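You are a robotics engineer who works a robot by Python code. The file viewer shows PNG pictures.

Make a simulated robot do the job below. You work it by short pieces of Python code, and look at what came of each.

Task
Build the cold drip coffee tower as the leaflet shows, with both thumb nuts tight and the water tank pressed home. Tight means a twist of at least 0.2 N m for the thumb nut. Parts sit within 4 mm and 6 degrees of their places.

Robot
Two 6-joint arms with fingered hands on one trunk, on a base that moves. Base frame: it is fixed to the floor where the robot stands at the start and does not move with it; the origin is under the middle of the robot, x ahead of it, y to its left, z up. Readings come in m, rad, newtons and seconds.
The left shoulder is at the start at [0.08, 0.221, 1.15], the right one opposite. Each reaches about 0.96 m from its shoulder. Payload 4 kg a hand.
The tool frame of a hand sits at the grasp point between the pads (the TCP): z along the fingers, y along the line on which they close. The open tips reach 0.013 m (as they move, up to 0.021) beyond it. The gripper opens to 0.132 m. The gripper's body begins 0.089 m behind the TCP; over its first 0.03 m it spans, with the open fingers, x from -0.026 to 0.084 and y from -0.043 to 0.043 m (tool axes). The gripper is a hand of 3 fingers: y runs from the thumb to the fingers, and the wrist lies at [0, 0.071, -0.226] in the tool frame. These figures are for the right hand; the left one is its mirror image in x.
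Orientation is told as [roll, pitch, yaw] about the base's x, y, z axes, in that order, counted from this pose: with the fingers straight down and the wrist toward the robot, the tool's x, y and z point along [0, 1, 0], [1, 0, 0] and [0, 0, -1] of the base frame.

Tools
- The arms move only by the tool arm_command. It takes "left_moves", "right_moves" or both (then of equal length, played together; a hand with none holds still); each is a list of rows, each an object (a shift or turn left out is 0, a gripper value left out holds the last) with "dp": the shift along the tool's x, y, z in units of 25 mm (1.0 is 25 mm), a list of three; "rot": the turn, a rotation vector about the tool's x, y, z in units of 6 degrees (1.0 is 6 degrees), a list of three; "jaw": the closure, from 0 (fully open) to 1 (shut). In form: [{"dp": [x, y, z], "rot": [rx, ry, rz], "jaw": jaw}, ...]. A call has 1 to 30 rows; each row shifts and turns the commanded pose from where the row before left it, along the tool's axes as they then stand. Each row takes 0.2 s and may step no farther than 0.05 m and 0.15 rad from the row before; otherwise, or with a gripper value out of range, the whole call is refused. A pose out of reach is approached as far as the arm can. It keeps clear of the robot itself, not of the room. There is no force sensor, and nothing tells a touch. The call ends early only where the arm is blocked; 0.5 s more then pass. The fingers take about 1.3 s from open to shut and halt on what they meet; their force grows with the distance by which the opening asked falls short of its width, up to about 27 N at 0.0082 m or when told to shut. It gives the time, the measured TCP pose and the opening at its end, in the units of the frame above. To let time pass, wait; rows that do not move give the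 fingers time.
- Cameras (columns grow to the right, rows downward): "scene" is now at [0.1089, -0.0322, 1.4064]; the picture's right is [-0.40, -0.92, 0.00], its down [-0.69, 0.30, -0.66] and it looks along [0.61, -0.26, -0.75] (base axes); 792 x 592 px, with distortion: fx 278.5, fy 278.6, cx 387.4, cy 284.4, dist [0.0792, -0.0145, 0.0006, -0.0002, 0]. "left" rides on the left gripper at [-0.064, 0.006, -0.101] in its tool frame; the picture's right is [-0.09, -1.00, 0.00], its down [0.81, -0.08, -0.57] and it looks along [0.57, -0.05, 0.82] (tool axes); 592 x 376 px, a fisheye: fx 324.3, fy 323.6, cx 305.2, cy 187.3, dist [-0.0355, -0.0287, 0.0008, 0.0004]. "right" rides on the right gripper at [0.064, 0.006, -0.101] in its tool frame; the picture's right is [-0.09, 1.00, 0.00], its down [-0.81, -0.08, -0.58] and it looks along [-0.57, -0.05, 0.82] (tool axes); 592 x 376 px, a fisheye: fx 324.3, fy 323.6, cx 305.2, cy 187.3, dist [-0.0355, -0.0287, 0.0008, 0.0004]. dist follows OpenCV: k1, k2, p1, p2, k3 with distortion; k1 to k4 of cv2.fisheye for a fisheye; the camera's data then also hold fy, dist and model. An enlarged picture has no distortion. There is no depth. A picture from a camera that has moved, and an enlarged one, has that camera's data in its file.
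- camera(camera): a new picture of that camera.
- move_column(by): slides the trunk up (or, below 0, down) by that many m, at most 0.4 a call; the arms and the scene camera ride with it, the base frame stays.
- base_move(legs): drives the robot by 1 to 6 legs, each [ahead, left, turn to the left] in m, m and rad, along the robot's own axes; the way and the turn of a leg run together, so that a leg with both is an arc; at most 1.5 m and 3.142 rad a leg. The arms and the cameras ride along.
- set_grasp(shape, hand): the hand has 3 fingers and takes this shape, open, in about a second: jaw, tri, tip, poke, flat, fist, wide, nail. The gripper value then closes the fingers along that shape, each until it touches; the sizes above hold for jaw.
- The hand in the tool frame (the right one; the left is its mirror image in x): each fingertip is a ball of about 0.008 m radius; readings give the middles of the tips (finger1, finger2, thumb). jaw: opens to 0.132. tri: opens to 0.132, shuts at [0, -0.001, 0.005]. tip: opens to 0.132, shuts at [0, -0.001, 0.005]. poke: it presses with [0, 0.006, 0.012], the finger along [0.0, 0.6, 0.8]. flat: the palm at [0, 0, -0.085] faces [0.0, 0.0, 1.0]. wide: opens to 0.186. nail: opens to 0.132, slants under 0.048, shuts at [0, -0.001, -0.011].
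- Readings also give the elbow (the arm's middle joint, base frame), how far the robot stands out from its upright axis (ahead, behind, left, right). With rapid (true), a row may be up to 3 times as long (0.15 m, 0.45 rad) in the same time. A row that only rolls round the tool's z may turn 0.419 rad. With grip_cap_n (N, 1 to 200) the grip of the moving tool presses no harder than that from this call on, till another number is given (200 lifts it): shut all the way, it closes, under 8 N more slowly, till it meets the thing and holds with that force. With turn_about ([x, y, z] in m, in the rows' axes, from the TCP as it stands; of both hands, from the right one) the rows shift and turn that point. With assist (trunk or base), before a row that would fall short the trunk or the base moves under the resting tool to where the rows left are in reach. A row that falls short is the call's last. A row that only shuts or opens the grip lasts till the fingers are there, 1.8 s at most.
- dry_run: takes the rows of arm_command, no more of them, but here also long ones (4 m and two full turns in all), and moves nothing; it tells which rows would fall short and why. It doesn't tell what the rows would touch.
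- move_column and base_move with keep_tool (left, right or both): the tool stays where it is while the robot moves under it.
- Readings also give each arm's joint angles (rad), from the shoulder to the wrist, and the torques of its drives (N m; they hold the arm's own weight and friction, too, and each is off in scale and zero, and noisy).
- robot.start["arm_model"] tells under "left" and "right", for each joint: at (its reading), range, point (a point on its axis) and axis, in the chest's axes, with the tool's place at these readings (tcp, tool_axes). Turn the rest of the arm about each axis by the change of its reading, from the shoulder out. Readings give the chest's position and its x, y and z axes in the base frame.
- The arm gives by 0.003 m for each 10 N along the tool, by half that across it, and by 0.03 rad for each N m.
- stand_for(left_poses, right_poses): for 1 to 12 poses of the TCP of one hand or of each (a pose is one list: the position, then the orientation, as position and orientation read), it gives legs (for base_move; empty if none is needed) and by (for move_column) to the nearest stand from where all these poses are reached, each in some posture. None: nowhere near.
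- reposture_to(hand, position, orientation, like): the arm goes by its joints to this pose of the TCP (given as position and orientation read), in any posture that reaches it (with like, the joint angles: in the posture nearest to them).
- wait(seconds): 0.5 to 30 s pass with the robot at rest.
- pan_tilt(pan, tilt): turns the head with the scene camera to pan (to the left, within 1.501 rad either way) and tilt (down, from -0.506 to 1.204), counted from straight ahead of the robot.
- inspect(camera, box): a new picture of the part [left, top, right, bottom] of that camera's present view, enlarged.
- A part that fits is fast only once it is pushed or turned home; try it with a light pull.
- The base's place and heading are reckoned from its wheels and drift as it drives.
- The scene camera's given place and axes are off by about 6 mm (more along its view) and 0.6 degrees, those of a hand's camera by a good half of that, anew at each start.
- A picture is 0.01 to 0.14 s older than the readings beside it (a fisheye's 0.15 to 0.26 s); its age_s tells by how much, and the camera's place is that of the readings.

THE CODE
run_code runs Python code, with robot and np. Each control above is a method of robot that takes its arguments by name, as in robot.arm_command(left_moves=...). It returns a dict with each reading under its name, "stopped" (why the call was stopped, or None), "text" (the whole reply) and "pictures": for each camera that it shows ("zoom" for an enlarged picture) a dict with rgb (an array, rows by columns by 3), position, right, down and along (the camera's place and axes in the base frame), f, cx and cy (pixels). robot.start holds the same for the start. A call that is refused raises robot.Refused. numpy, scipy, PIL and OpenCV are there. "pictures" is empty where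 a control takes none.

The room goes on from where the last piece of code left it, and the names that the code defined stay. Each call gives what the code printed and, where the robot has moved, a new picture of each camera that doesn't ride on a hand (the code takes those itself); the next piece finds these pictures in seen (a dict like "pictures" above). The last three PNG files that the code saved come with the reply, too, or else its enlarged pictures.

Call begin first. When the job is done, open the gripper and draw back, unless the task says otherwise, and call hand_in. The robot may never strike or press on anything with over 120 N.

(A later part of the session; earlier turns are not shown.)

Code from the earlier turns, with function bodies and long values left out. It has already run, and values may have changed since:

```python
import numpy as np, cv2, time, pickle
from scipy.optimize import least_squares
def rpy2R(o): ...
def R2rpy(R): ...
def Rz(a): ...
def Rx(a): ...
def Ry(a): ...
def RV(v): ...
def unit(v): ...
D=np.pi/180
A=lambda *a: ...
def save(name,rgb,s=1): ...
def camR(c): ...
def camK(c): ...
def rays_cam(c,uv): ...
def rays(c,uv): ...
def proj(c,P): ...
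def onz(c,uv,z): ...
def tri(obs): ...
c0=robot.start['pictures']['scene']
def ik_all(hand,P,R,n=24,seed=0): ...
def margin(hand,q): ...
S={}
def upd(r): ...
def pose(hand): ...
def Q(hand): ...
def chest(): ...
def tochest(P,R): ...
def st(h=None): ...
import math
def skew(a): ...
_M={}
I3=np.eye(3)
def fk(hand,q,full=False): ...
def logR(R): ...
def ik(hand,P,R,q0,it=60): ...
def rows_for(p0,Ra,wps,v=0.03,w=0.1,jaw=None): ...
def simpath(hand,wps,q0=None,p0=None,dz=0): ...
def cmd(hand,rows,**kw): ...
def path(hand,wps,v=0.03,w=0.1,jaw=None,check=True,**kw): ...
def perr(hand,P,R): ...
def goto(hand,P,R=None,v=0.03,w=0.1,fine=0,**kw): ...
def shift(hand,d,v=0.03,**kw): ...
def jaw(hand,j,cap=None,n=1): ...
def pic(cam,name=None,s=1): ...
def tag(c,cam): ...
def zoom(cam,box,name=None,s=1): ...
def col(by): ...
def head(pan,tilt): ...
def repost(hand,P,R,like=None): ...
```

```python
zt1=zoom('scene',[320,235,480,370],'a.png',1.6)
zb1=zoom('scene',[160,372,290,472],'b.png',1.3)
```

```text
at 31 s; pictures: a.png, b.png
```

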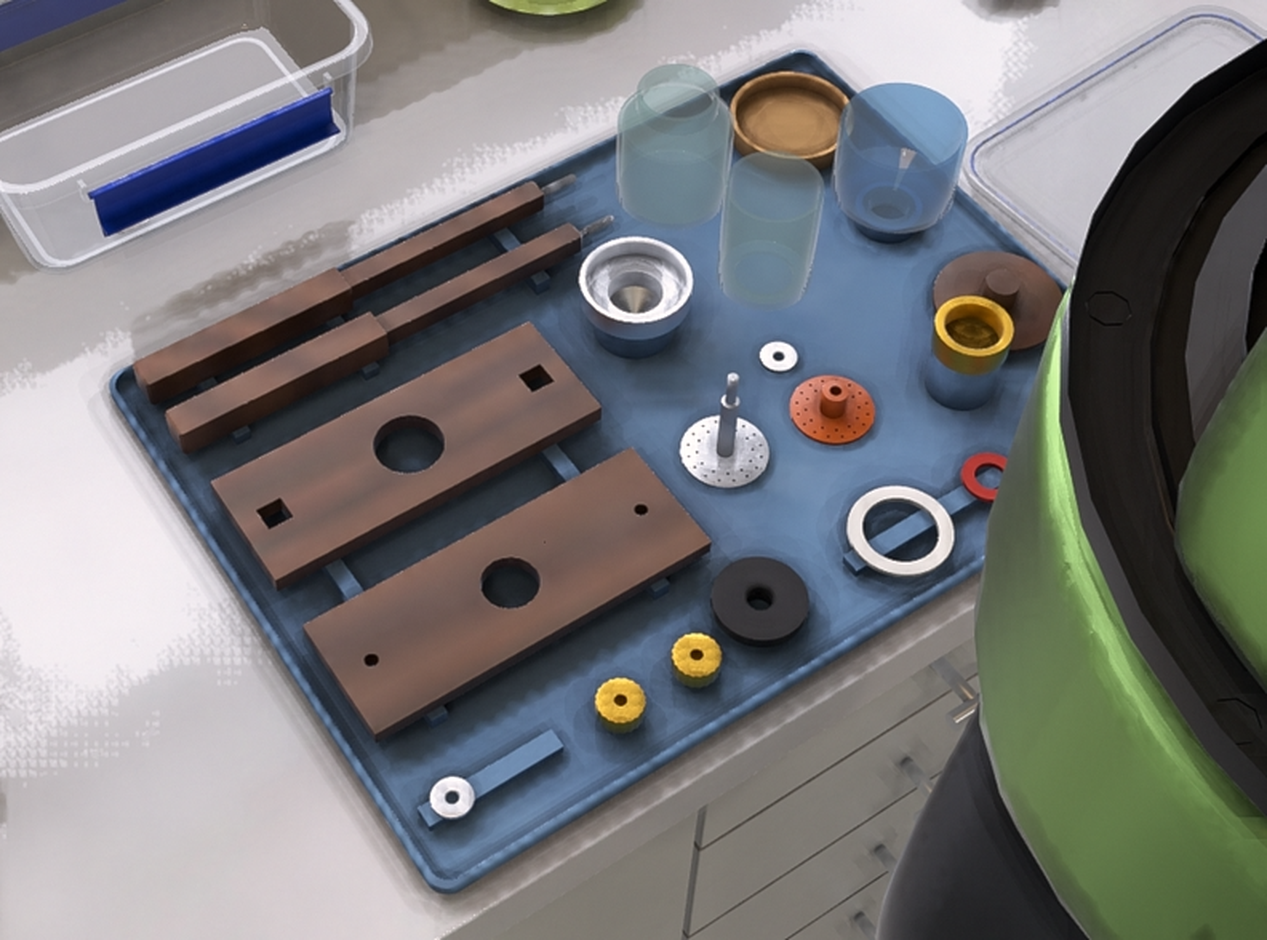

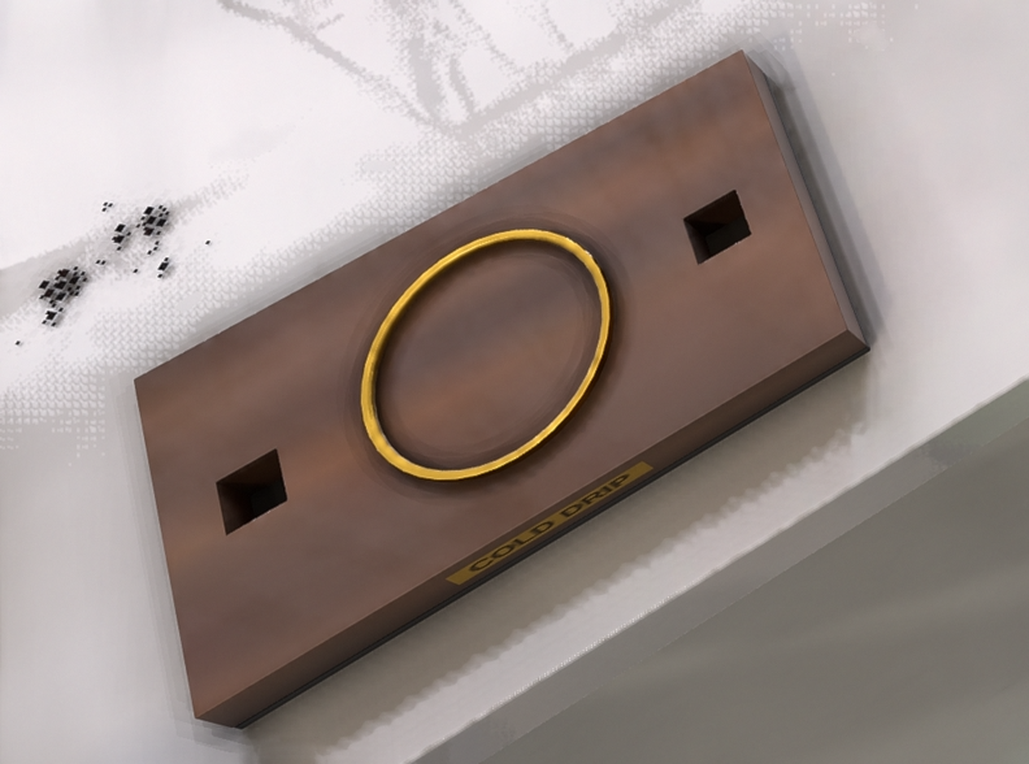

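```python
def P(c,uv,z,s=1.0): 
    uv=(np.array(uv,float).reshape(-1,2)+0.5)/s-0.5
    return onz(c,uv,z)
for n,uv,z in [('postA',[[140,365],[345,275],[535,188],[577,178]],0.865),('postB',[[170,412],[382,320],[575,230],[613,218]],0.865),
 ('mid',[[211,482],[528,322],[600,408],[277,581],[273,513],[536,377],[409,443]],0.855),
 ('top',[[303,625],[634,449],[710,545],[377,733],[371,659],[641,509],[510,582]],0.855),
 ('coaster',[[793,113]],0.85),('carafe',[[672,182]],0.835),('tube',[[763,268]],0.835),('tank',[[887,210]],0.835),('funnel',[[636,278]],0.875),
 ('washers',[[778,356],[451,797]],0.84),('filter',[[725,451]],0.838),('orange',[[833,409]],0.838),('valve',[[974,323]],0.885),('lid',[[1000,303]],0.84),
 ('gasket',[[901,531]],0.845),('oring',[[986,476]],0.845),('black',[[760,598]],0.845),('nuts',[[620,700],[697,654]],0.853)]:
    print(n,P(zt1,uv,z,1.6).round(3).tolist())
print(P(zb1,[[134,380],[742,50],[847,329],[194,716],[252,492],[717,227]],0.857,1.3))
print('edge',P(zb1,[[410,764],[1028,378]],0.83,1.3),P(zt1,[[440,938],[980,598]],0.83,1.6))
```

```text
postA [[0.751, -0.352, 0.865], [0.724, -0.481, 0.865], [0.698, -0.612, 0.865], [0.687, -0.637, 0.865]]
postB [[0.712, -0.345, 0.865], [0.682, -0.475, 0.865], [0.656, -0.606, 0.865], [0.648, -0.63, 0.865]]
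mid [[0.665, -0.336, 0.855], [0.629, -0.542, 0.855], [0.554, -0.529, 0.855], [0.589, -0.323, 0.855], [0.625, -0.348, 0.855], [0.596, -0.518, 0.855], [0.61, -0.434, 0.855]]
top [[0.559, -0.317, 0.855], [0.521, -0.523, 0.855], [0.447, -0.509, 0.855], [0.484, -0.305, 0.855], [0.519, -0.33, 0.855], [0.489, -0.498, 0.855], [0.504, -0.414, 0.855]]
coaster [[0.643, -0.789, 0.85]]
carafe [[0.663, -0.698, 0.835]]
tube [[0.574, -0.688, 0.835]]
tank [[0.553, -0.781, 0.835]]
funnel [[0.598, -0.6, 0.875]]
washers [[0.518, -0.641, 0.84], [0.438, -0.314, 0.84]]
filter [[0.493, -0.569, 0.838]]
orange [[0.47, -0.637, 0.838]]
valve [[0.437, -0.711, 0.885]]
lid [[0.454, -0.769, 0.84]]
gasket [[0.386, -0.597, 0.845]]
oring [[0.378, -0.66, 0.845]]
black [[0.41, -0.509, 0.845]]
nuts [[0.414, -0.409, 0.853], [0.406, -0.457, 0.853]]
[[0.6543 0.2473 0.857 ]
 [0.6148 0.0187 0.857 ]
 [0.487  0.0409 0.857 ]
 [0.5273 0.2699 0.857 ]
 [0.585  0.2289 0.857 ]
 [0.556  0.0596 0.857 ]]
edge [[0.4735 0.229  0.83  ]
 [0.4347 0.0011 0.83  ]] [[ 0.39   -0.264   0.83  ]
 [ 0.3333 -0.6048  0.83  ]]
at 31 s; pictures: none, as the robot has not moved
```

```python
print(S['stands out'],S['trunk travel left (down, up)'])
cs=seen['scene']
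print(tri([(cs,[392,462]),(c0,[405,478])]))
SEEDS=[A(0,0.5,0,1.5,a,b,c) for a,b,c in [(0.3,-1,2.7),(-0.3,-1,-2.7),(2.6,1,0.5),(-2.6,1,-0.5),(0,1,0),(1.3,1,1.5),(-1.3,1,-1.5),(1.3,-1,1.5),(-1.3,-1,-1.5),(0,-1,0),(1.3,1,-1.5),(-1.3,1,1.5)]]
def sols(hand,Pc,Rc):
    out=[]; sh=_M[hand]['p'][1]; h=math.atan2(Pc[1]-sh[1],Pc[0]-sh[0])
    for s in SEEDS:
        s=s.copy(); s[0]=np.clip(-h if hand=='right' else h,-1.8,1.8)
        q,e=ik(hand,Pc,Rc,s,25)
        if e<5e-4 and not any(np.abs(q-o).max()<0.05 for o in out): out.append(q)
    return sorted(out,key=lambda q:-margin(hand,q))
def Rt(yaw,tilt=0):
    "yaw in deg of tool y; tilt in deg about tool y: + leans the fingers toward tool +x (camera goes up for the right hand)"
    return rpy2R([0,0,yaw*D])@Ry(tilt*D)
t0=time.time()
for tilt in (-20,-10,-5,0,5,10,20,30):
    so=sols('right',A(0.61,-0.434+0.11,0.85-1.35),Rt(170,tilt)); print(tilt,[(q.round(2).tolist(),round(margin('right',q),2)) for q in so])
print(time.time()-t0)
```

```text
[0.451, 0.29, 0.538, 0.859] [-0.752, 0.088]
(array([ 0.2005, -0.1543,  0.4027]), array([0.0228, 0.0228]))
-20 [([0.36, 0.28, 0.0, 1.58, -2.73, 1.21, -0.07], np.float64(0.13))]
-10 []
-5 []
0 []
5 []
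10 []
20 [([0.03, 0.27, 0.0, 1.59, 2.75, 1.2, 0.03], np.float64(0.11))]
30 [([-0.04, 0.28, 0.0, 1.53, 2.56, 1.19, 0.07], np.float64(0.31))]
0.9464824199676514
at 31 s; pictures: none, as the robot has not moved
```

```python
lib=r'''
CAMT={'right':(A(0.064,0.006,-0.101),unit([-0.57,-0.05,0.82])),'left':(A(-0.064,0.006,-0.101),unit([0.57,-0.05,0.82]))}
def lookpose(hand,tgt,dist,R):
    cp,al=CAMT[hand]; return np.array(tgt,float)-R@al*dist-R@cp
def wsols(hand,P,R,dz=0): return sols(hand,*tochest(np.array(P)-A(0,0,dz),R))
def show(so,hand='right'): return [(q.round(2).tolist(),round(float(margin(hand,q)),2)) for q in so]
'''
open('lib4.py','w').write(lib); exec(lib)
tg=A(0.56,-0.45,0.85)
VP=[]
for yaw,tilt,roll,d in [(130,0,0,0.33),(110,25,0,0.3),(80,35,0,0.3),(60,10,0,0.33),(135,45,0,0.33),(100,20,-20,0.3),(-160,0,0,0.33),(-150,30,0,0.3),(-120,35,0,0.3),(-100,60,0,0.33),(-130,70,0,0.35),(-170,50,0,0.33),(-120,20,-20,0.3)]:
    R=Rt(yaw,tilt)@Rx(roll*D); Pp=lookpose('right',tg,d,R); so=wsols('right',Pp,R); VP.append((Pp,R,so))
    print(yaw,tilt,roll,Pp.round(3),show(so))
```

```text
130 0 0 [ 0.458 -0.522  1.02 ] [([0.63, 0.14, 0.0, 1.88, -0.16, -1.34, -2.92], 0.08)]
110 25 0 [ 0.523 -0.454  1.027] [([0.25, 0.42, 0.0, 1.44, -0.8, -1.67, -2.5], 0.34), ([0.25, 0.42, 0.0, 1.44, 2.34, 1.67, 0.64], 0.33)]
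80 35 0 [ 0.557 -0.44   1.03 ] [([0.27, 0.82, 0.0, 0.69, -0.81, -1.92, -2.02], 0.09), ([0.27, 0.82, 0.0, 0.69, 2.33, 1.92, 1.12], 0.09)]
60 10 0 [ 0.485 -0.395  1.039] []
135 45 0 [ 0.575 -0.42   1.058] [([0.06, 0.51, 0.0, 1.25, 2.16, 1.55, 0.33], 0.46), ([0.06, 0.51, 0.0, 1.25, -0.98, -1.55, -2.81], 0.19)]
100 20 -20 [ 0.515 -0.5    1.018] [([0.49, 0.6, 0.0, 1.17, -0.5, -1.79, -2.4], 0.22), ([0.49, 0.6, 0.0, 1.17, 2.64, 1.79, 0.74], 0.22)]
-160 0 0 [ 0.593 -0.57   1.02 ] [([0.69, 0.59, 0.0, 1.21, 0.59, -1.42, 2.12], 0.58), ([0.69, 0.59, 0.0, 1.21, -2.55, 1.42, -1.02], 0.32)]
-150 30 0 [ 0.562 -0.472  1.029] [([0.47, 0.11, 0.0, 1.85, 0.36, -1.19, 1.95], 0.72), ([0.47, 0.11, 0.0, 1.85, -2.78, 1.19, -1.19], 0.08)]
-120 35 0 [ 0.559 -0.46   1.03 ] [([0.61, 0.1, 0.0, 1.84, 0.75, -1.44, 1.35], 0.57), ([0.61, 0.1, 0.0, 1.84, -2.39, 1.44, -1.79], 0.47)]
-100 60 0 [ 0.475 -0.446  1.042] [([0.94, -0.16, 0.0, 1.94, 1.18, -1.62, 0.56], 0.39), ([0.94, -0.16, 0.0, 1.94, -1.97, 1.62, -2.58], 0.39)]
-130 70 0 [ 0.454 -0.376  1.041] [([0.41, -0.54, 0.0, 2.11, 1.0, -0.51, 0.73], 0.46), ([0.41, -0.54, 0.0, 2.11, -2.14, 0.51, -2.41], 0.46)]
-170 50 0 [ 0.541 -0.402  1.054] [([0.06, -0.03, 0.0, 1.94, -0.53, -0.98, 2.65], 0.36), ([0.06, -0.03, 0.0, 1.93, 2.61, 0.98, -0.49], 0.25)]
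-120 20 -20 [ 0.626 -0.441  1.018] [([0.34, 0.38, 0.0, 1.52, 0.28, -1.5, 1.73], 0.51), ([0.34, 0.38, 0.0, 1.52, -2.86, 1.5, -1.41], 0.0)]
at 31 s; pictures: none, as the robot has not moved
```

```python
def zat(cam,Pw,half,name=None,s=1,c=None):
    "zoom about a world point; half = half width in px of the full picture"
    if c is None: c=pic(cam)
    u,v=proj(c,Pw)[0]; H,W=c['rgb'].shape[:2]; hy=half*H/W
    u=np.clip(u,half,W-half); v=np.clip(v,hy,H-hy)
    return zoom(cam,[u-half,v-hy,u+half,v+hy],name,s)
def settle(t=0.5): return upd(robot.wait(seconds=t))
R=Rt(110,25); Pp=lookpose('right',tg,0.32,R)
goto('right',Pp+A(0,0,0.08),R); goto('right',Pp,R); settle(); st('right')
c=pic('right','a.png',1.5)
z=zat('right',tg,150,'b.png',1.5,c); print(z['rgb'].shape,{k:v for k,v in z.items() if k not in('rgb','S')}); print({k:v for k,v in c.items() if k not in('rgb','S')})
```

```text
right [0.5207, -0.4544, 1.0456] [0.43, 0.0, 1.913] gap 0.132 q [0.262, 0.415, 0.0, 1.506, -0.801, -1.714, -2.541]
t 37.2 base [-0.0003, -0.0022, 0.001] chest [0.0031, 0.0004, 1.4983] stopped None
(592, 592, 3) {'position': array([ 0.5015, -0.4557,  1.1642]), 'right': array([-0.2564,  0.9657, -0.0412]), 'down': array([0.9487, 0.2595, 0.1806]), 'along': array([ 0.1851,  0.0073, -0.9827]), 'f': 564.6, 'cx': 286.9, 'cy': 295.4, 'age_s': 0.216, 'cam': 'right'}
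{'position': array([ 0.5015, -0.4557,  1.1642]), 'right': array([-0.2564,  0.9657, -0.0412]), 'down': array([0.9487, 0.2595, 0.1806]), 'along': array([ 0.1851,  0.0073, -0.9827]), 'f': 324.3, 'cx': 305.2, 'cy': 187.3, 'fy': 323.6, 'dist': array([-0.0355, -0.0287,  0.0008,  0.0004]), 'model': 'fisheye', 'age_s': 0.216, 'cam': 'right'}
at 37 s; pictures: scene, a.png, b.png
```

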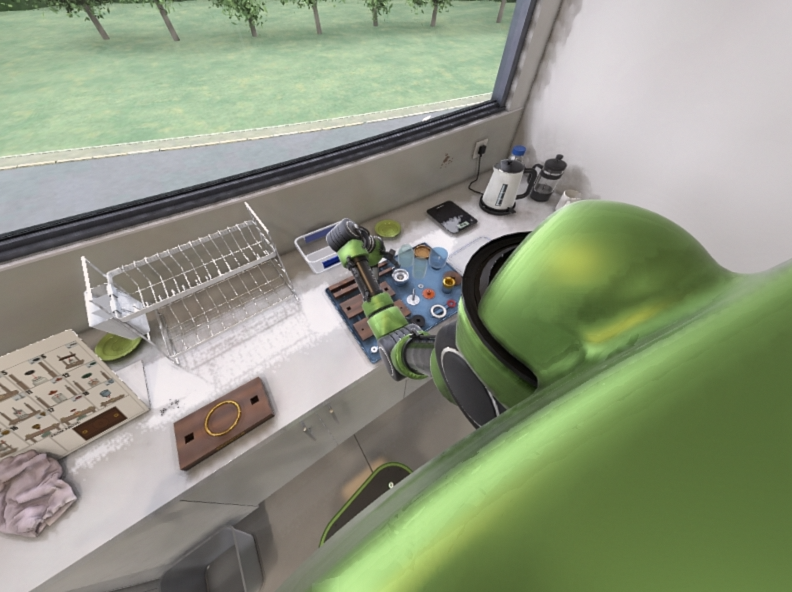

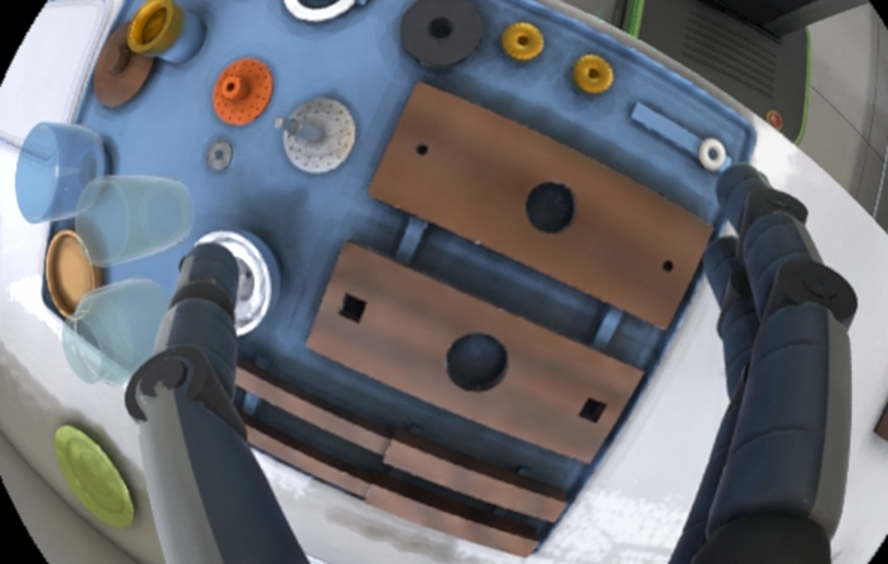

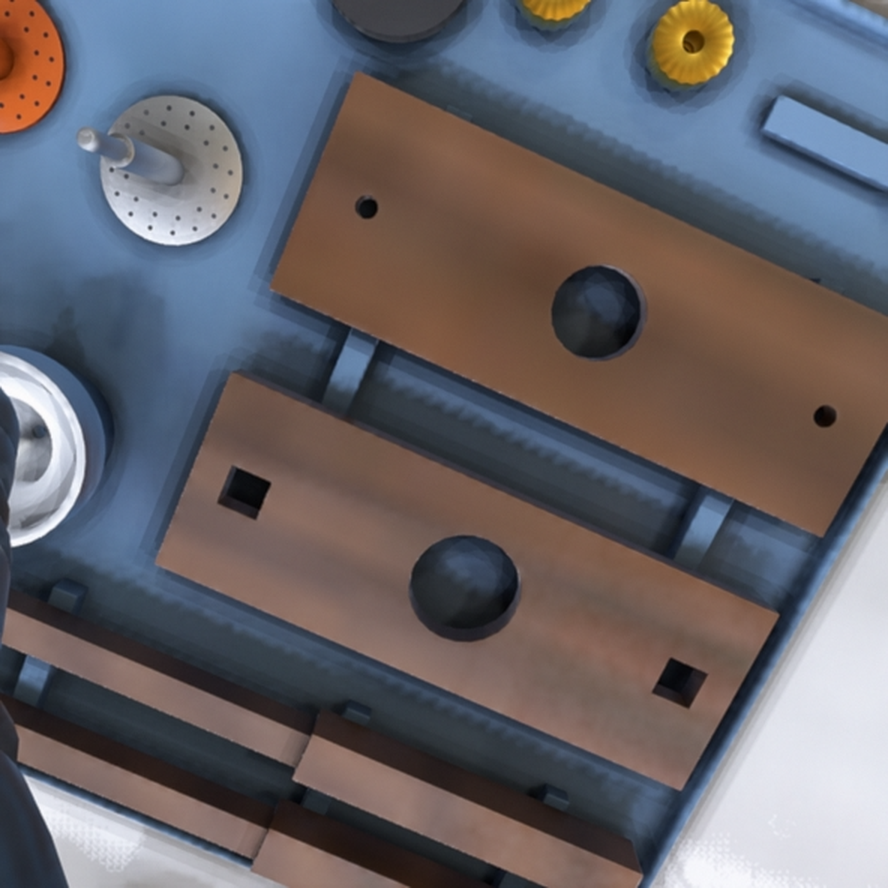

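```python
def tiles(cam):
    c=pic(cam); out=[]
    for u in (120,296,472):
        for v in (100,276):
            out.append(zoom(cam,[u-100,v-100,u+100,v+100]))
    return dict(full=c,z=out)
VIEWS=[]
t0=time.time()
v=tiles('right'); v['mid']=z; VIEWS.append(v); print(time.time()-t0)
def view(yaw,tilt,roll,d,tg=tg):
    R=Rt(yaw,tilt)@Rx(roll*D); Pp=lookpose('right',tg,d,R)
    goto('right',Pp,R); settle(); v=tiles('right'); v['mid']=zat('right',tg,150,c=v['full']); VIEWS.append(v); st('right')
view(85,35,0,0.3); view(100,20,-20,0.32); view(130,45,0,0.36); view(122,0,0,0.35)
print(time.time()-t0)
save('a.png',np.vstack([np.hstack([VIEWS[1]['full']['rgb'],VIEWS[2]['full']['rgb']]),np.hstack([VIEWS[3]['full']['rgb'],VIEWS[4]['full']['rgb']])]))
```

```text
17.05854821205139
right [0.5557, -0.4412, 1.0298] [0.619, 0.003, 1.493] gap 0.132 q [0.257, 0.764, 0.0, 0.806, -0.853, -1.899, -2.128]
t 39.4 base [-0.0003, -0.0022, 0.001] chest [0.005, 0.001, 1.4973] stopped None
right [0.5095, -0.5051, 1.0359] [0.364, -0.326, 1.619] gap 0.132 q [0.504, 0.588, 0.0, 1.25, -0.504, -1.84, -2.44]
t 42.3 base [-0.0003, -0.0022, 0.001] chest [0.0039, -0.0004, 1.4972] stopped None
right [0.5832, -0.416, 1.0869] [0.788, 0.003, 2.266] gap 0.132 q [0.066, 0.579, 0.0, 1.225, -1.002, -1.646, -2.8]
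t 45.3 base [-0.0003, -0.0022, 0.001] chest [0.0039, 0.0004, 1.4986] stopped None
right [0.4366, -0.5115, 1.0354] [0.0, -0.003, 2.135] gap 0.132 q [0.628, 0.103, 0.0, 1.977, -0.241, -1.424, -2.808]
t 48.0 base [-0.0003, -0.0022, 0.001] chest [0.0011, -0.0007, 1.4981] stopped None
77.61817741394043
at 48 s; pictures: scene, a.png
```

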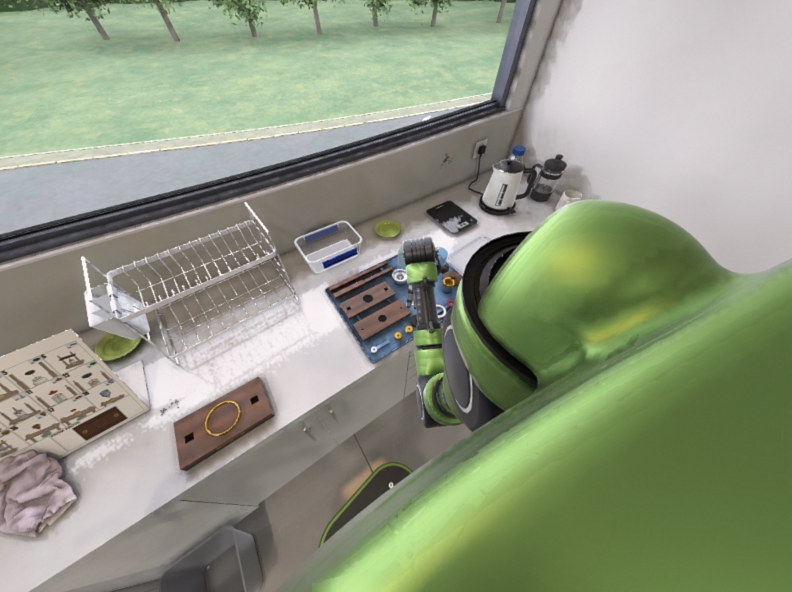

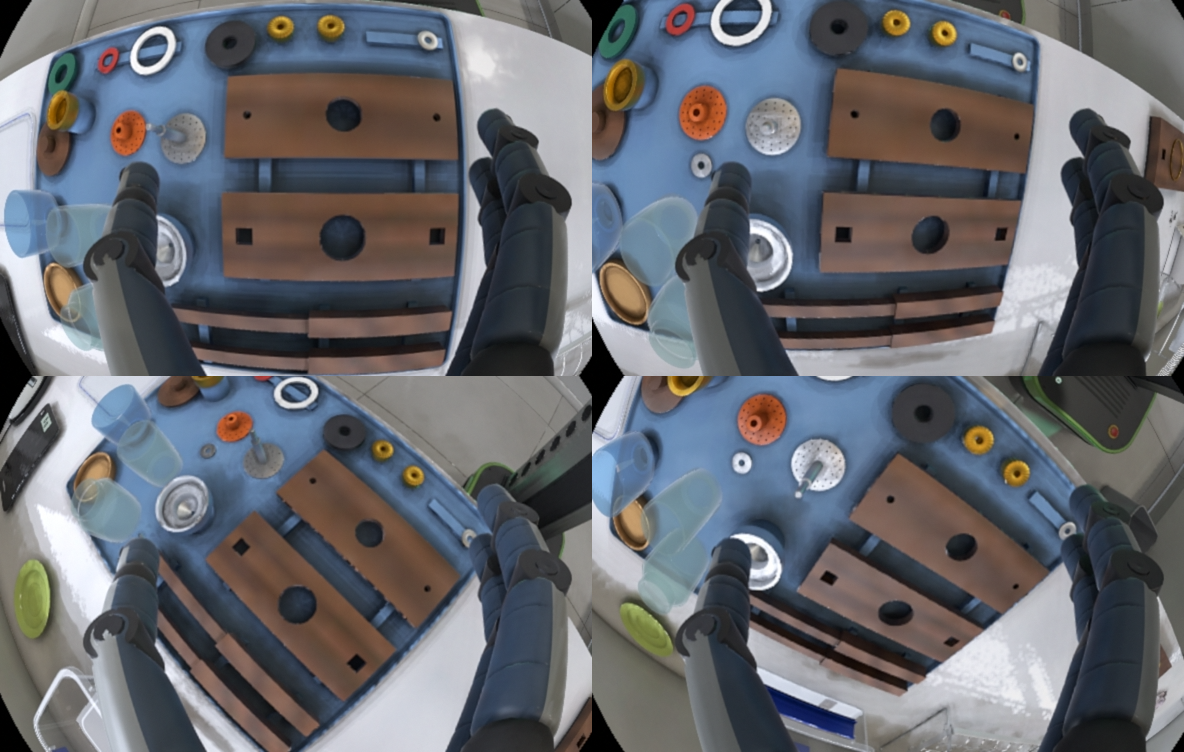

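```python
shift('right',[0,0,0.08])
R=Rt(-150,30); Pp=lookpose('right',tg,0.38,R); so=wsols('right',Pp,R); print(show(so))
repost('right',Pp,R,so[0]); st('right')
view(-150,30,0,0.3); view(-160,0,0,0.35); view(-115,30,-15,0.31); view(-105,60,0,0.34)
save('a.png',np.vstack([np.hstack([VIEWS[5]['full']['rgb'],VIEWS[6]['full']['rgb']]),np.hstack([VIEWS[7]['full']['rgb'],VIEWS[8]['full']['rgb']])]))
```

```text
[([0.49, 0.2, 0.0, 1.98, 0.36, -1.41, 2.02], 0.58), ([0.49, 0.2, 0.0, 1.98, -2.79, 1.41, -1.12], 0.08)]
right [0.5623, -0.4799, 1.1083] [0.525, 0.002, -2.618] gap 0.132 q [0.497, 0.195, 0.0, 1.991, 0.363, -1.408, 2.012]
t 54.8 base [-0.0003, -0.0022, 0.001] chest [0.0029, -0.0009, 1.4983] stopped None
right [0.5626, -0.4719, 1.0304] [0.52, 0.001, -2.615] gap 0.132 q [0.48, 0.112, 0.0, 1.855, 0.372, -1.204, 1.95]
t 56.9 base [-0.0003, -0.0022, 0.001] chest [0.0026, -0.0007, 1.4983] stopped None
right [0.5953, -0.5815, 1.035] [0.003, -0.007, -2.795] gap 0.132 q [0.709, 0.618, 0.0, 1.204, 0.595, -1.454, 2.128]
t 59.9 base [-0.0003, -0.0022, 0.001] chest [0.0037, -0.0008, 1.4987] stopped None
right [0.5933, -0.4298, 1.0391] [0.542, -0.224, -2.138] gap 0.132 q [0.4, 0.183, 0.0, 1.817, 0.422, -1.468, 1.559]
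t 62.8 base [-0.0003, -0.0022, 0.001] chest [0.0033, -0.0, 1.4981] stopped None
right [0.4708, -0.4384, 1.0495] [1.047, 0.002, -1.835] gap 0.132 q [0.913, -0.22, 0.0, 2.012, 1.157, -1.518, 0.62]
t 65.3 base [-0.0003, -0.0022, 0.001] chest [0.002, 0.0009, 1.4983] stopped None
at 65 s; pictures: scene, a.png
```

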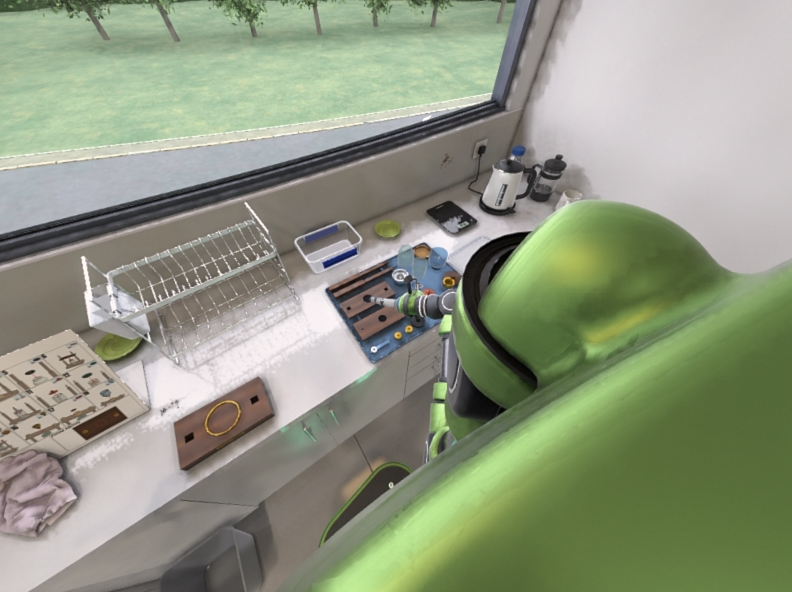

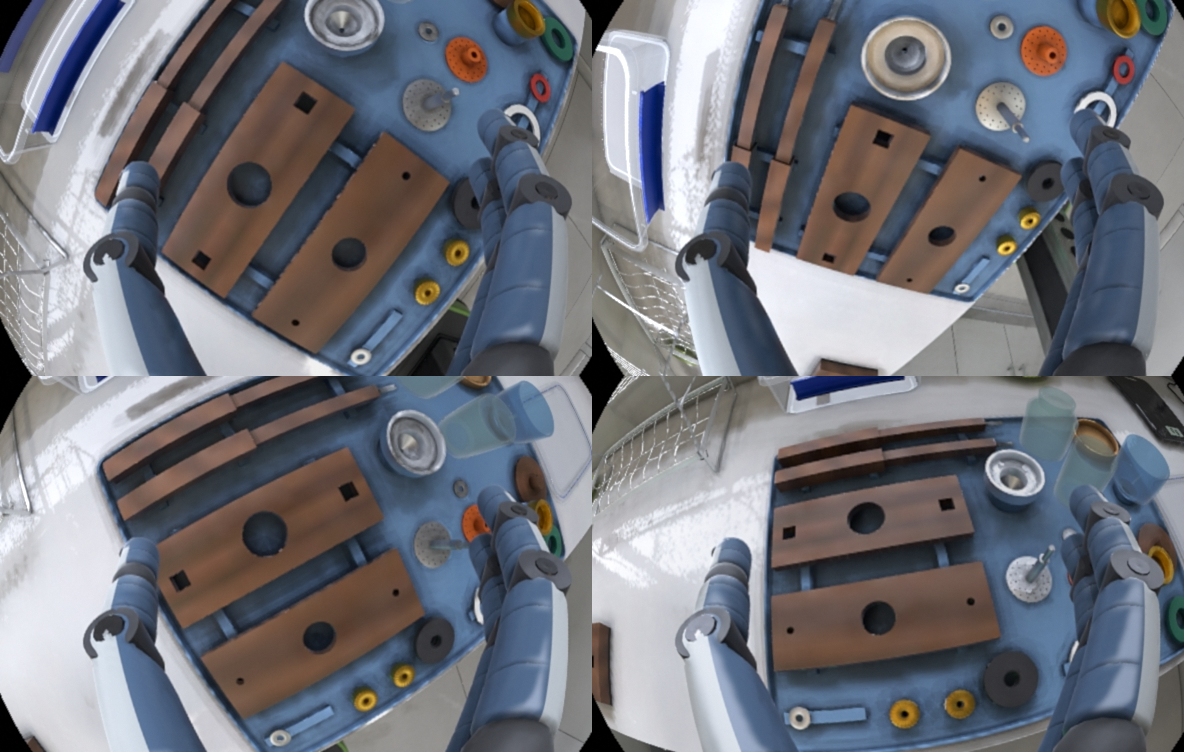

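```python
lib=r'''
CAL={'right':np.zeros(6),'left':np.zeros(6),'scene':np.zeros(6)}
def offs(c,x):
    R=camR(c); R2=R@RV(x[3:6]); d=dict(c); d['position']=np.array(c['position'])+R@x[:3]
    d['right'],d['down'],d['along']=R2.T; return d
def fx(c):
    if c.get('fixed'): return c
    d=offs(c,CAL[c['cam']]); d['fixed']=True; return d
def circ(c,r,n=48,a0=0,a1=360,R=None,pol=0):
    a=np.radians(a0+(a1-a0)*(np.arange(n)+0.5)/n); R=I3 if R is None else R
    e=np.c_[np.cos(a),np.sin(a),0*a]@R.T; t=np.c_[-np.sin(a),np.cos(a),0*a]@R.T
    return dict(P=np.array(c)+r*e,T=t,O=e,pol=pol)
def seg(p,q,n=20,pol=0,out=None,m=0.06):
    s=np.linspace(m,1-m,n)[:,None]; p=np.array(p,float); q=np.array(q,float)
    return dict(P=p+(q-p)*s,T=np.tile(unit(q-p),(n,1)),O=np.tile(np.zeros(3) if out is None else out,(n,1)),pol=pol)
def rect(c,L,W,R,n=20,pol=0,sides=(0,1,2,3),m=0.08):
    c=np.array(c,float); ex,ey=R[:,0],R[:,1]; k=[c+ex*L/2*a+ey*W/2*b for a,b in((1,-1),(1,1),(-1,1),(-1,-1))]; o=[ex,ey,-ex,-ey]
    return [seg(k[i],k[(i+1)%4],n,pol,o[i],m) for i in sides]
def cylsil(c,p,q,r,n=12,pol=0,sides=(1,-1),r2=None):
    p=np.array(p,float); q=np.array(q,float); a=unit(q-p); v=np.array(c['position'])-p; v=v-a*(v@a); d=np.linalg.norm(v); v/=d; w=np.cross(a,v); out=[]
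    for s in sides:
        e=v*r/d+s*w*np.sqrt(max(0,1-(r/d)**2)); out.append(seg(p+e*r,q+e*(r if r2 is None else r2),n,pol,e,0.02))
    return out
def prep(c,chan=None,sig=1.0):
    im=np.asarray(c['rgb'],np.float32)
    if chan is not None: im=(im@np.array(chan,np.float32))[...,None]
    im=cv2.GaussianBlur(im,(0,0),sig); return im.reshape(im.shape[0],im.shape[1],-1)
def cat(cs): return [np.vstack([k[n] for k in cs]) for n in 'PTO']+[np.concatenate([np.full(len(k['P']),k['pol']) for k in cs])]
def measure(c,im,cs,srch,thr=2.0):
    Pw,T,O,pol=cat(cs); uv=proj(c,Pw); t=proj(c,Pw+T*1e-4)-uv; t/=np.linalg.norm(t,axis=1)[:,None]+1e-12; n=np.c_[t[:,1],-t[:,0]]
    o=proj(c,Pw+O*1e-4)-uv; sg=np.sign((o*n).sum(1)); sg[sg==0]=1; n=n*sg[:,None]
    s=np.arange(-srch-1,srch+1.01,0.5); prof=0
    for k in(-1.5,0,1.5):
        xy=(uv[:,None]+n[:,None]*s[None,:,None]+t[:,None]*k).astype(np.float32)
        prof=prof+cv2.remap(im,xy[...,0],xy[...,1],cv2.INTER_LINEAR,borderMode=cv2.BORDER_REPLICATE).reshape(len(uv),len(s),-1)/3
    g=prof[:,2:]-prof[:,:-2]; s=s[1:-1]
    G=np.where(pol[:,None]==0,np.linalg.norm(g,axis=2)/np.sqrt(g.shape[2]),g.mean(2)*pol[:,None])
    w=np.exp(-0.5*(s/(srch*0.9))**2); i=np.argmax(G*w,1); ar=np.arange(len(i))
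    for _ in range(3):
        i=np.clip(i,1,len(s)-2); i=i+(G[ar,i+1]>G[ar,i]).astype(int)-((G[ar,i-1]>G[ar,i])&(G[ar,i+1]<=G[ar,i])).astype(int)
    ok=(i>0)&(i<len(s)-1); i=np.clip(i,1,len(s)-2)
    a,b,cc=G[ar,i-1],G[ar,i],G[ar,i+1]; d=s[i]+0.5*np.clip(0.5*(a-cc)/np.minimum(a-2*b+cc,-1e-6),-1,1)
    H,W=im.shape[:2]; ok&=(b>thr)&(uv[:,0]>3)&(uv[:,0]<W-4)&(uv[:,1]>3)&(uv[:,1]<H-4)&(((Pw-c['position'])@c['along'])>0.01)
    if c.get('mask') is not None: ok&=c['mask'][np.clip(uv[:,1].astype(int),0,H-1),np.clip(uv[:,0].astype(int),0,W-1)]
    return uv+n*d[:,None],n,ok
def efit(model,x0,cams,sched=(10,6,3,2),chan=None,prior=None,camf=None,thr=2.0,fs=0.7,verbose=True,sig=1.0):
    """model(x,c,i)->curves; prior: sigmas about x0 (or function x->residuals)"""
    x0=np.array(x0,float); x=x0.copy(); ims=[prep(c,chan,sig) for c in cams]
    gc=(lambda x,i:cams[i]) if camf is None else camf
    for s in sched:
        Ms=[]
        for i in range(len(cams)):
            c=gc(x,i); Ms.append(measure(c,ims[i],model(x,c,i),s,thr))
        f=max(fs,s/4)
        def raw(x):
            o=[]
            for i,(tg_,n,ok) in enumerate(Ms):
                c=gc(x,i); o.append(((proj(c,np.vstack([k['P'] for k in model(x,c,i)]))-tg_)*n).sum(1)[ok])
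            return o
        def res(x):
            r=np.concatenate(raw(x))/f; r=np.sign(r)*np.sqrt(np.log1p(r*r))*0.5
            if prior is None: return r
            return np.r_[r,prior(x) if callable(prior) else (x-x0)/np.array(prior)]
        so=least_squares(res,x,x_scale=1e-3,method='lm' if len(res(x))>=len(x) else 'trf',max_nfev=12*(len(x)+1),diff_step=None); x=so.x
    if verbose: print('fit: inliers',['%d/%d %.2f'%((np.abs(r)<1).sum(),len(M[2]),np.median(np.abs(r)) if len(r) else -1) for r,M in zip(raw(x),Ms)])
    return x
def draw(c,cs,s=1,col=(255,0,255),pts=None,crop=None,gam=1):
    im=np.asarray(c['rgb']).astype(np.uint8)
    if gam!=1: im=(255*(im/255.)**gam).astype(np.uint8)
    o=np.zeros(2)
    if crop is not None:
        x0,y0,x1,y1=[int(k) for k in crop]; x0=max(x0,0); y0=max(y0,0); im=im[y0:y1,x0:x1]; o=A(x0,y0)
    im=cv2.resize(im,None,fx=s,fy=s,interpolation=cv2.INTER_CUBIC).copy()
    if cs:
        for u,v in (proj(c,np.vstack([k['P'] for k in cs]))-o+0.5)*s-0.5:
            if abs(u)<5000 and abs(v)<5000: cv2.circle(im,(int(u*16),int(v*16)),14,col,-1,cv2.LINE_AA,4)
    if pts is not None:
        for u,v in (proj(c,pts)-o+0.5)*s-0.5:
            if abs(u)<5000 and abs(v)<5000: cv2.drawMarker(im,(int(round(u)),int(round(v))),(0,255,0),cv2.MARKER_CROSS,11,1)
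    return im
def mont(ims,name,cols=2,h=None):
    if h: ims=[cv2.resize(i,(int(i.shape[1]*h/i.shape[0]),h),interpolation=cv2.INTER_AREA) for i in ims]
    rows=[]
    for k in range(0,len(ims),cols):
        r=ims[k:k+cols]; H=max(i.shape[0] for i in r); rows.append(np.hstack([np.pad(np.asarray(i,np.uint8),((0,H-i.shape[0]),(0,0),(0,0))) for i in r]))
    W=max(r.shape[1] for r in rows); save(name,np.vstack([np.pad(r,((0,0),(0,W-r.shape[1]),(0,0))) for r in rows]))
'''
open('lib5.py','w').write(lib); exec(lib)
def shelves(x,c=None,i=0):
    cs=[]
    for k,(cx,cy,a) in enumerate((x[0:3],x[3:6])):
        R=Rz(a); C=A(cx,cy,x[6+k]); cs+=rect(C,x[8],x[9],R,14,-1)
        cs.append(circ(C,x[11+k],20,pol=1))
        for s in(1,-1):
            h=C+R[:,0]*s*x[10]
            if k==0: cs+=rect(h,x[13],x[13],R,4,1,m=0.2)
            else: cs.append(circ(h,x[14],12,pol=1))
    return cs
xs0=A(0.61,-0.434,80*D,0.504,-0.414,80*D,0.855,0.855,0.209,0.076,0.086,0.02,0.016,0.015,0.0035)
cams=[v['mid'] for v in VIEWS]
mont([draw(c,shelves(xs0)) for c in cams],'a.png',3,400)
```

```text
at 65 s; pictures: a.png
```

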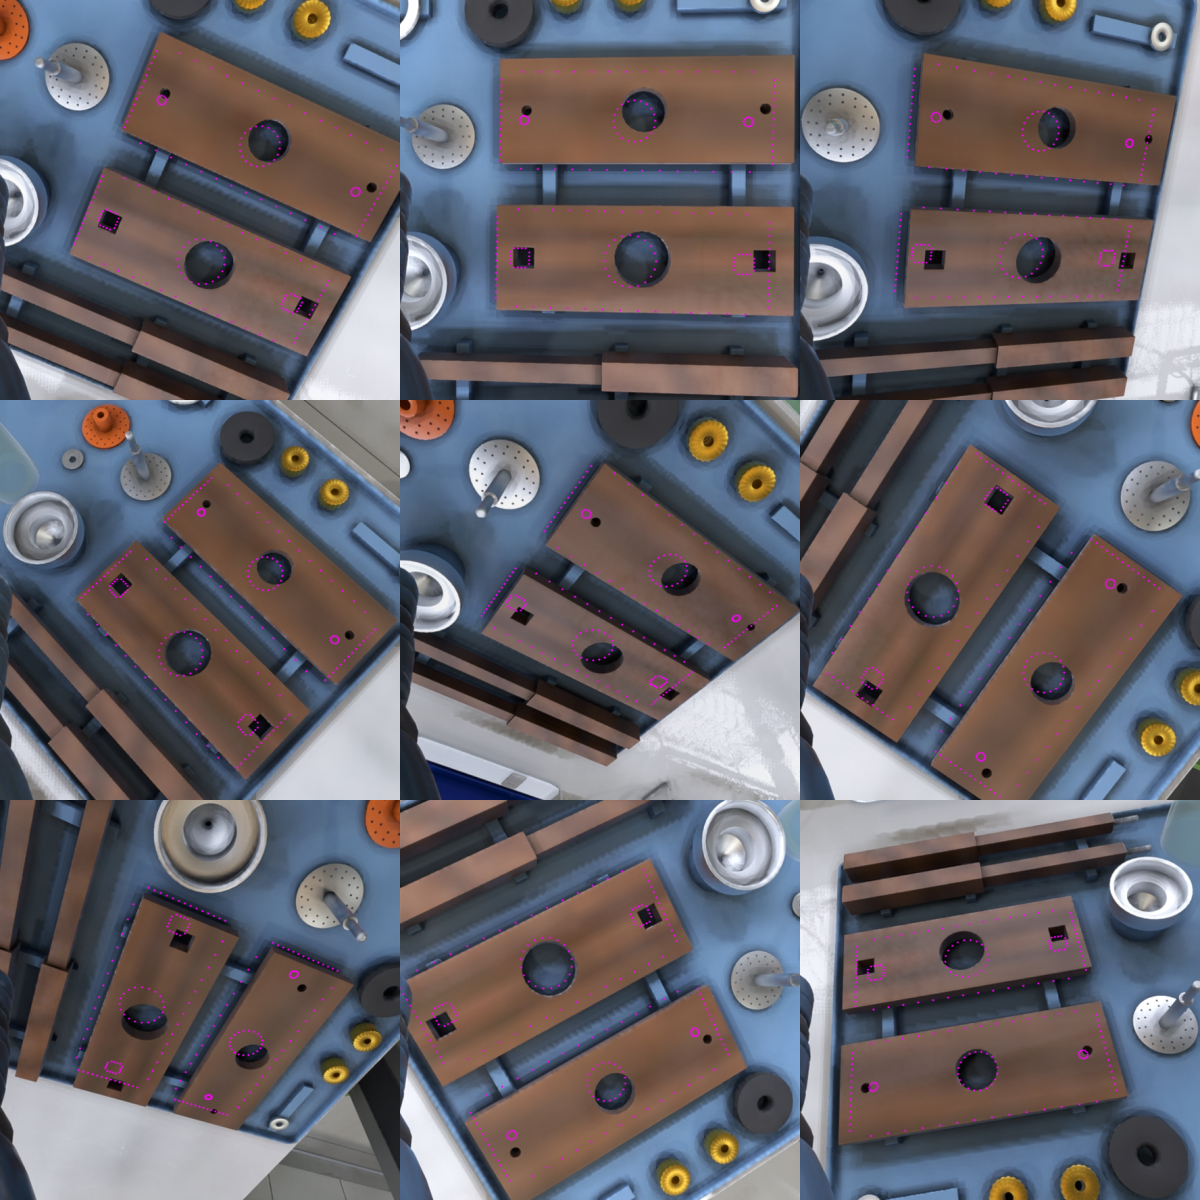

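```python
clk={ # top hole right(-y), top hole left, mid sq right, mid sq left
0:[(165,93),(372,187),(110,220),(306,306)],
1:[(526,110),(765,108),(523,258),(764,260)],
2:[(948,114),(1148,139),(934,259),(1127,260)],
3:[(206,504),(349,635),(120,584),(259,727)],
4:[(596,522),(751,627),(521,615),(669,694)],
5:[(1122,588),(987,773),(999,499),(870,692)],
6:[(302,988),(214,1111),(181,940),(115,1084)],
7:[(707,1039),(515,1152),(650,915),(442,1024)],
8:[(1088,1050),(866,1088),(1058,933),(865,967)]}
obs={i:(np.array(v,float)-[400*(i%3),400*(i//3)]+0.5)*592/400-0.5 for i,v in clk.items()}
def f(x):
    return np.concatenate([(proj(offs(cams[i],x[:6]),x[6:].reshape(4,3))-obs[i]).ravel() for i in obs]+[x[:3]/0.005,x[3:6]/0.01])
so=least_squares(f,np.r_[np.zeros(6),0.489,-0.498,0.86,0.519,-0.33,0.86,0.596,-0.518,0.86,0.625,-0.348,0.86]); print(so.x[:6],so.x[6:].reshape(4,3),np.std(so.fun))
H=so.x[6:].reshape(4,3)
def ca(a,b): m=(a+b)/2; d=b-a; return [m[0],m[1],math.atan2(d[1],d[0])]
xs=np.r_[ca(H[2],H[3]),ca(H[0],H[1]),H[2:,2].mean(),H[:2,2].mean(),0.21,0.076,np.linalg.norm(H[0]-H[1])/2,0.019,0.015,0.015,0.0035]
def pert(c,d,hand='right'):
    "pose noise: shift d[:3], turn d[3:] about the TCP"
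    tcp=np.array(c['S'][hand+'_position']); Rr=RV(d[3:]); e=dict(c); e['position']=tcp+Rr@(c['position']-tcp)+d[:3]
    for k in('right','down','along'): e[k]=Rr@c[k]
    return e
t0=time.time()
x=efit(shelves,np.r_[xs,so.x[:6]],cams,(8,5,3),chan=(1,0,-0.5),camf=lambda x,i:offs(cams[i],x[15:21])); print(x,time.time()-t0)
xs=x[:15]; cal=x[15:21]
# free per-view poses against the fitted model
DV=[]
for i,c in enumerate(cams):
    d=efit(lambda x,c,i:shelves(xs),np.zeros(6),[c],(4,2,2),chan=(1,0,-0.5),camf=lambda x,j:pert(offs(c,cal),x),verbose=True); DV.append(d); print(d*1000)
```

```text
[-0.0066  0.0019 -0.0003  0.0038  0.0107 -0.0014] [[ 0.487  -0.4961  0.8733]
 [ 0.5138 -0.326   0.8721]
 [ 0.5937 -0.5146  0.874 ]
 [ 0.6207 -0.3442  0.8733]] 1.4516198528389792
fit: inliers ['8/208 1.72', '188/208 0.49', '94/208 1.23', '182/208 0.46', '166/208 0.54', '178/208 0.62', '134/208 0.59', '91/208 1.27', '204/208 0.22']
[ 0.6064 -0.4298  1.4038  0.5026 -0.4113  1.404   0.8734  0.8717  0.2078  0.0754  0.0841  0.0196  0.0156  0.0148  0.0035 -0.0064  0.0004  0.0075
 -0.0009  0.0104  0.0071] 20.534756422042847
fit: inliers ['198/208 0.15']
[ 1.2314  3.1746  0.4888 -3.7796  0.4289 -2.2392]
fit: inliers ['187/208 0.20']
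[ 0.7987  0.6517  0.4324 -4.4653  3.186   0.3598]
fit: inliers ['204/208 0.19']
[-0.8818  0.5749  0.0461 -1.6947  1.1156 -1.1533]
fit: inliers ['189/208 0.16']
[-0.1964  1.3848 -0.6257 -4.7756  0.1939  0.2412]
fit: inliers ['194/208 0.22']
[-0.0276 -0.0144  0.9182 -2.8213  2.3201 -1.7679]
fit: inliers ['183/208 0.19']
[-0.7838 -0.1932 -0.2086  3.0143 -3.6364 -0.6643]
fit: inliers ['179/208 0.19']
[-0.8653 -1.2714 -0.0997  4.136  -2.0331 -1.327 ]
fit: inliers ['194/208 0.15']
[ 0.3217 -0.8675 -0.5529  3.3663 -2.8335  0.0279]
fit: inliers ['207/208 0.11']
[ 0.2416 -0.6671  0.2424  2.3596  0.6847  1.3692]
at 65 s; pictures: none, as the robot has not moved
```

```python
def meas_all(cams_fit,x):
    return [measure(c,prep(c,(1,0,-0.5)),shelves(x),2) for c in cams_fit]
Ms=meas_all([pert(offs(c,cal),d) for c,d in zip(cams,DV)],xs)
def BA(sp=0.0005,sr=0.002,usef=False):
    def f(x):
        Pm=np.vstack([k['P'] for k in shelves(x[:15])]); o=[]
        for i,(t,n,ok) in enumerate(Ms):
            c=pert(offs(cams[i],x[15:21]),x[22+6*i:28+6*i]); c['f']=c['f']*(1+x[21])
            r=((proj(c,Pm)-t)*n).sum(1)[ok]/0.4; o.append(np.sign(r)*np.sqrt(np.log1p(r*r))*0.6)
        d=x[22:].reshape(-1,6)
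        return np.concatenate(o+[(d[:,:3]/sp).ravel(),(d[:,3:]/sr).ravel(),x[15:18]/0.005,x[18:21]/0.008,[x[21]/(0.01 if usef else 1e-6)]])
    so=least_squares(f,np.r_[xs,cal,0,np.ravel(DV)],x_scale=1e-3,method='lm'); x=so.x
    print('cost',so.cost,'model',x[:15],'\ncal',x[15:22]*1000); print((x[22:].reshape(-1,6)*1000).round(1)); return x
xb=BA(); xb2=BA(usef=True)
for c in cams: print(c['S']['right_position'],c['position'], c['position']-(np.array(c['S']['right_position'])+rpy2R(c['S']['right_orientation'])@CAMT['right'][0]), rpy2R(c['S']['right_orientation']).T@c['along'])
```

```text
cost 121.59672929539713 model [ 0.6062 -0.4298  1.4051  0.502  -0.4114  1.4051  0.8748  0.8727  0.2084  0.0754  0.0844  0.0197  0.0158  0.0148  0.0036] 
cal [-4.8547  0.4682  5.3343 -0.842   6.4241  5.5799 -0.    ]
[[ 0.8  1.5  0.2  2.5 -1.9 -1.1]
 [ 0.  -0.5  0.3 -1.2  1.   0.3]
 [-1.  -0.1 -0.1  1.2  0.4  0.1]
 [-0.3 -0.  -0.4 -0.7  1.  -0.2]
 [ 0.2 -0.7  0.5 -0.2  0.4  0.1]
 [-0.   0.3 -0.3  1.2 -0.3 -0.1]
 [-0.2 -0.3  0.5  1.7  0.4  1.5]
 [ 0.3 -0.2 -0.8 -0.2 -1.6  0.4]
 [ 0.3 -0.   0.1  0.  -0.8  0. ]]
cost 121.55440345233183 model [ 0.6063 -0.4297  1.4051  0.5019 -0.4113  1.4052  0.8748  0.8727  0.2086  0.0755  0.0845  0.0197  0.0158  0.0148  0.0036] 
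cal [-4.8519  0.4709  5.3673 -0.8276  6.3978  5.5696 -0.945 ]
[[ 0.8  1.5  0.2  2.5 -1.9 -1.1]
 [ 0.  -0.5  0.3 -1.1  0.9  0.3]
 [-1.  -0.1 -0.1  1.1  0.5  0.1]
 [-0.3 -0.  -0.5 -0.7  0.9 -0.2]
 [ 0.2 -0.7  0.5 -0.2  0.4  0.1]
 [-0.   0.3 -0.3  1.1 -0.3 -0.1]
 [-0.3 -0.3  0.5  1.7  0.4  1.4]
 [ 0.3 -0.2 -0.8 -0.1 -1.6  0.4]
 [ 0.3 -0.   0.2  0.  -0.7  0. ]]
[0.5207, -0.4544, 1.0456] [ 0.5015 -0.4557  1.1642] [-0.002  -0.0016  0.0001] [-0.5704 -0.0552  0.8195]
[0.5557, -0.4412, 1.0298] [ 0.5619 -0.4348  1.1495] [-0.0008  0.0006  0.0003] [-0.5734 -0.0541  0.8174]
[0.5095, -0.5051, 1.0359] [ 0.4878 -0.5373  1.1501] [0.0006 0.0008 0.0013] [-0.5712 -0.0557  0.8189]
[0.5832, -0.416, 1.0869] [ 0.5991 -0.3944  1.2035] [-0.0004 -0.0002  0.    ] [-0.5735 -0.0511  0.8176]
[0.4366, -0.5115, 1.0354] [ 0.3792 -0.5409  1.1353] [-0.0003  0.     -0.0011] [-0.5737 -0.0526  0.8173]
[0.5626, -0.4719, 1.0304] [ 0.5599 -0.48    1.1495] [-0.0001 -0.0004 -0.0003] [-0.5726 -0.0512  0.8182]
[0.5953, -0.5815, 1.035] [ 0.6116 -0.6437  1.1344] [-0.0004 -0.0005 -0.0018] [-0.5739 -0.0572  0.8169]
[0.5933, -0.4298, 1.0391] [ 0.6061 -0.4138  1.1577] [-0.0006  0.      0.0007] [-0.5726 -0.0519  0.8182]
[0.4708, -0.4384, 1.0495] [ 0.4146 -0.4296  1.1546] [-0.0011  0.0003 -0.0008] [-0.5717 -0.055   0.8186]
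at 65 s; pictures: none, as the robot has not moved
```

```python
xs=xb[:15]; CAL['right']=xb[15:21].copy()
for k in range(4):
    r=settle(1.0); rc=robot.camera(camera='right'); c=rc['pictures']['right']
    print(S['right_position'],S['right_orientation'],S['right_joint angles'],c['position'],c['along'],list(rc.keys()) if k==0 else '')
def campose_by_shelves():
    z=zat('right',tg,150); c=fx(z)
    d=efit(lambda x,c,i:shelves(xs),np.zeros(6),[c],(5,3,2),chan=(1,0,-0.5),camf=lambda x,j:pert(c,x),verbose=False); e=pert(c,d)
    return z,c,e,d
for k in range(6):
    z,c,e,d=campose_by_shelves()
    print('read',S['right_position'],S['right_orientation'],'cam',c['position'],'vis',e['position'],e['along'],(d*1000).round(1))
    cmd('right',[{'dp':[0,0.04,0]}]); settle(0.5)
```

```text
[0.4708, -0.4385, 1.0495] [1.047, 0.002, -1.835] [0.911, -0.22, 0.0, 2.012, 1.157, -1.518, 0.62] [ 0.4147 -0.4296  1.1545] [ 0.4226 -0.0556 -0.9046] ['stopped', 'text', 'taken', 'pictures']
[0.4708, -0.4385, 1.0495] [1.047, 0.002, -1.835] [0.911, -0.22, 0.0, 2.012, 1.157, -1.518, 0.62] [ 0.4147 -0.4296  1.1545] [ 0.4226 -0.0556 -0.9046] 
[0.4708, -0.4385, 1.0495] [1.047, 0.002, -1.835] [0.911, -0.22, 0.0, 2.012, 1.157, -1.518, 0.62] [ 0.4147 -0.4296  1.1545] [ 0.4226 -0.0556 -0.9046] 
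[0.4708, -0.4385, 1.0495] [1.047, 0.002, -1.835] [0.911, -0.22, 0.0, 2.012, 1.157, -1.518, 0.62] [ 0.4147 -0.4296  1.1545] [ 0.4226 -0.0556 -0.9046] 
read [0.4708, -0.4385, 1.0495] [1.047, 0.002, -1.835] cam [ 0.418  -0.4251  1.1499] vis [ 0.4183 -0.425   1.1502] [ 0.42   -0.0618 -0.9054] [ 0.3  0.1  0.3 -0.3 -0.1 -0.3]
read [0.47, -0.4394, 1.0499] [1.047, 0.002, -1.835] cam [ 0.4189 -0.427   1.1516] vis [ 0.4181 -0.4264  1.1505] [ 0.4201 -0.0614 -0.9054] [-0.7  0.6 -1.  -0.2 -0.5 -0.2]
read [0.4712, -0.4409, 1.049] [1.047, 0.002, -1.835] cam [ 0.4182 -0.4278  1.1503] vis [ 0.4179 -0.4277  1.1499] [ 0.4202 -0.0618 -0.9053] [-0.1 -0.  -0.3 -1.9 -1.5  1. ]
read [0.4683, -0.4408, 1.0492] [1.047, 0.002, -1.835] cam [ 0.4167 -0.4288  1.1509] vis [ 0.4171 -0.4284  1.1503] [ 0.4201 -0.0616 -0.9054] [ 0.6  0.4 -0.5 -0.6 -1.3  0.9]
read [0.4695, -0.443, 1.0501] [1.047, 0.002, -1.835] cam [ 0.4166 -0.4304  1.1518] vis [ 0.417  -0.4299  1.1506] [ 0.4201 -0.0612 -0.9054] [ 0.4  0.4 -1.1 -0.9 -0.2 -0.5]
read [0.4695, -0.443, 1.0501] [1.047, 0.002, -1.835] cam [ 0.4166 -0.4304  1.1518] vis [ 0.4171 -0.4298  1.1507] [ 0.42   -0.0616 -0.9054] [ 0.5  0.5 -1.  -1.3 -0.1 -0.5]
at 75 s; pictures: scene, 150_zoom.png, 154_zoom.png, 158_zoom.png
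```

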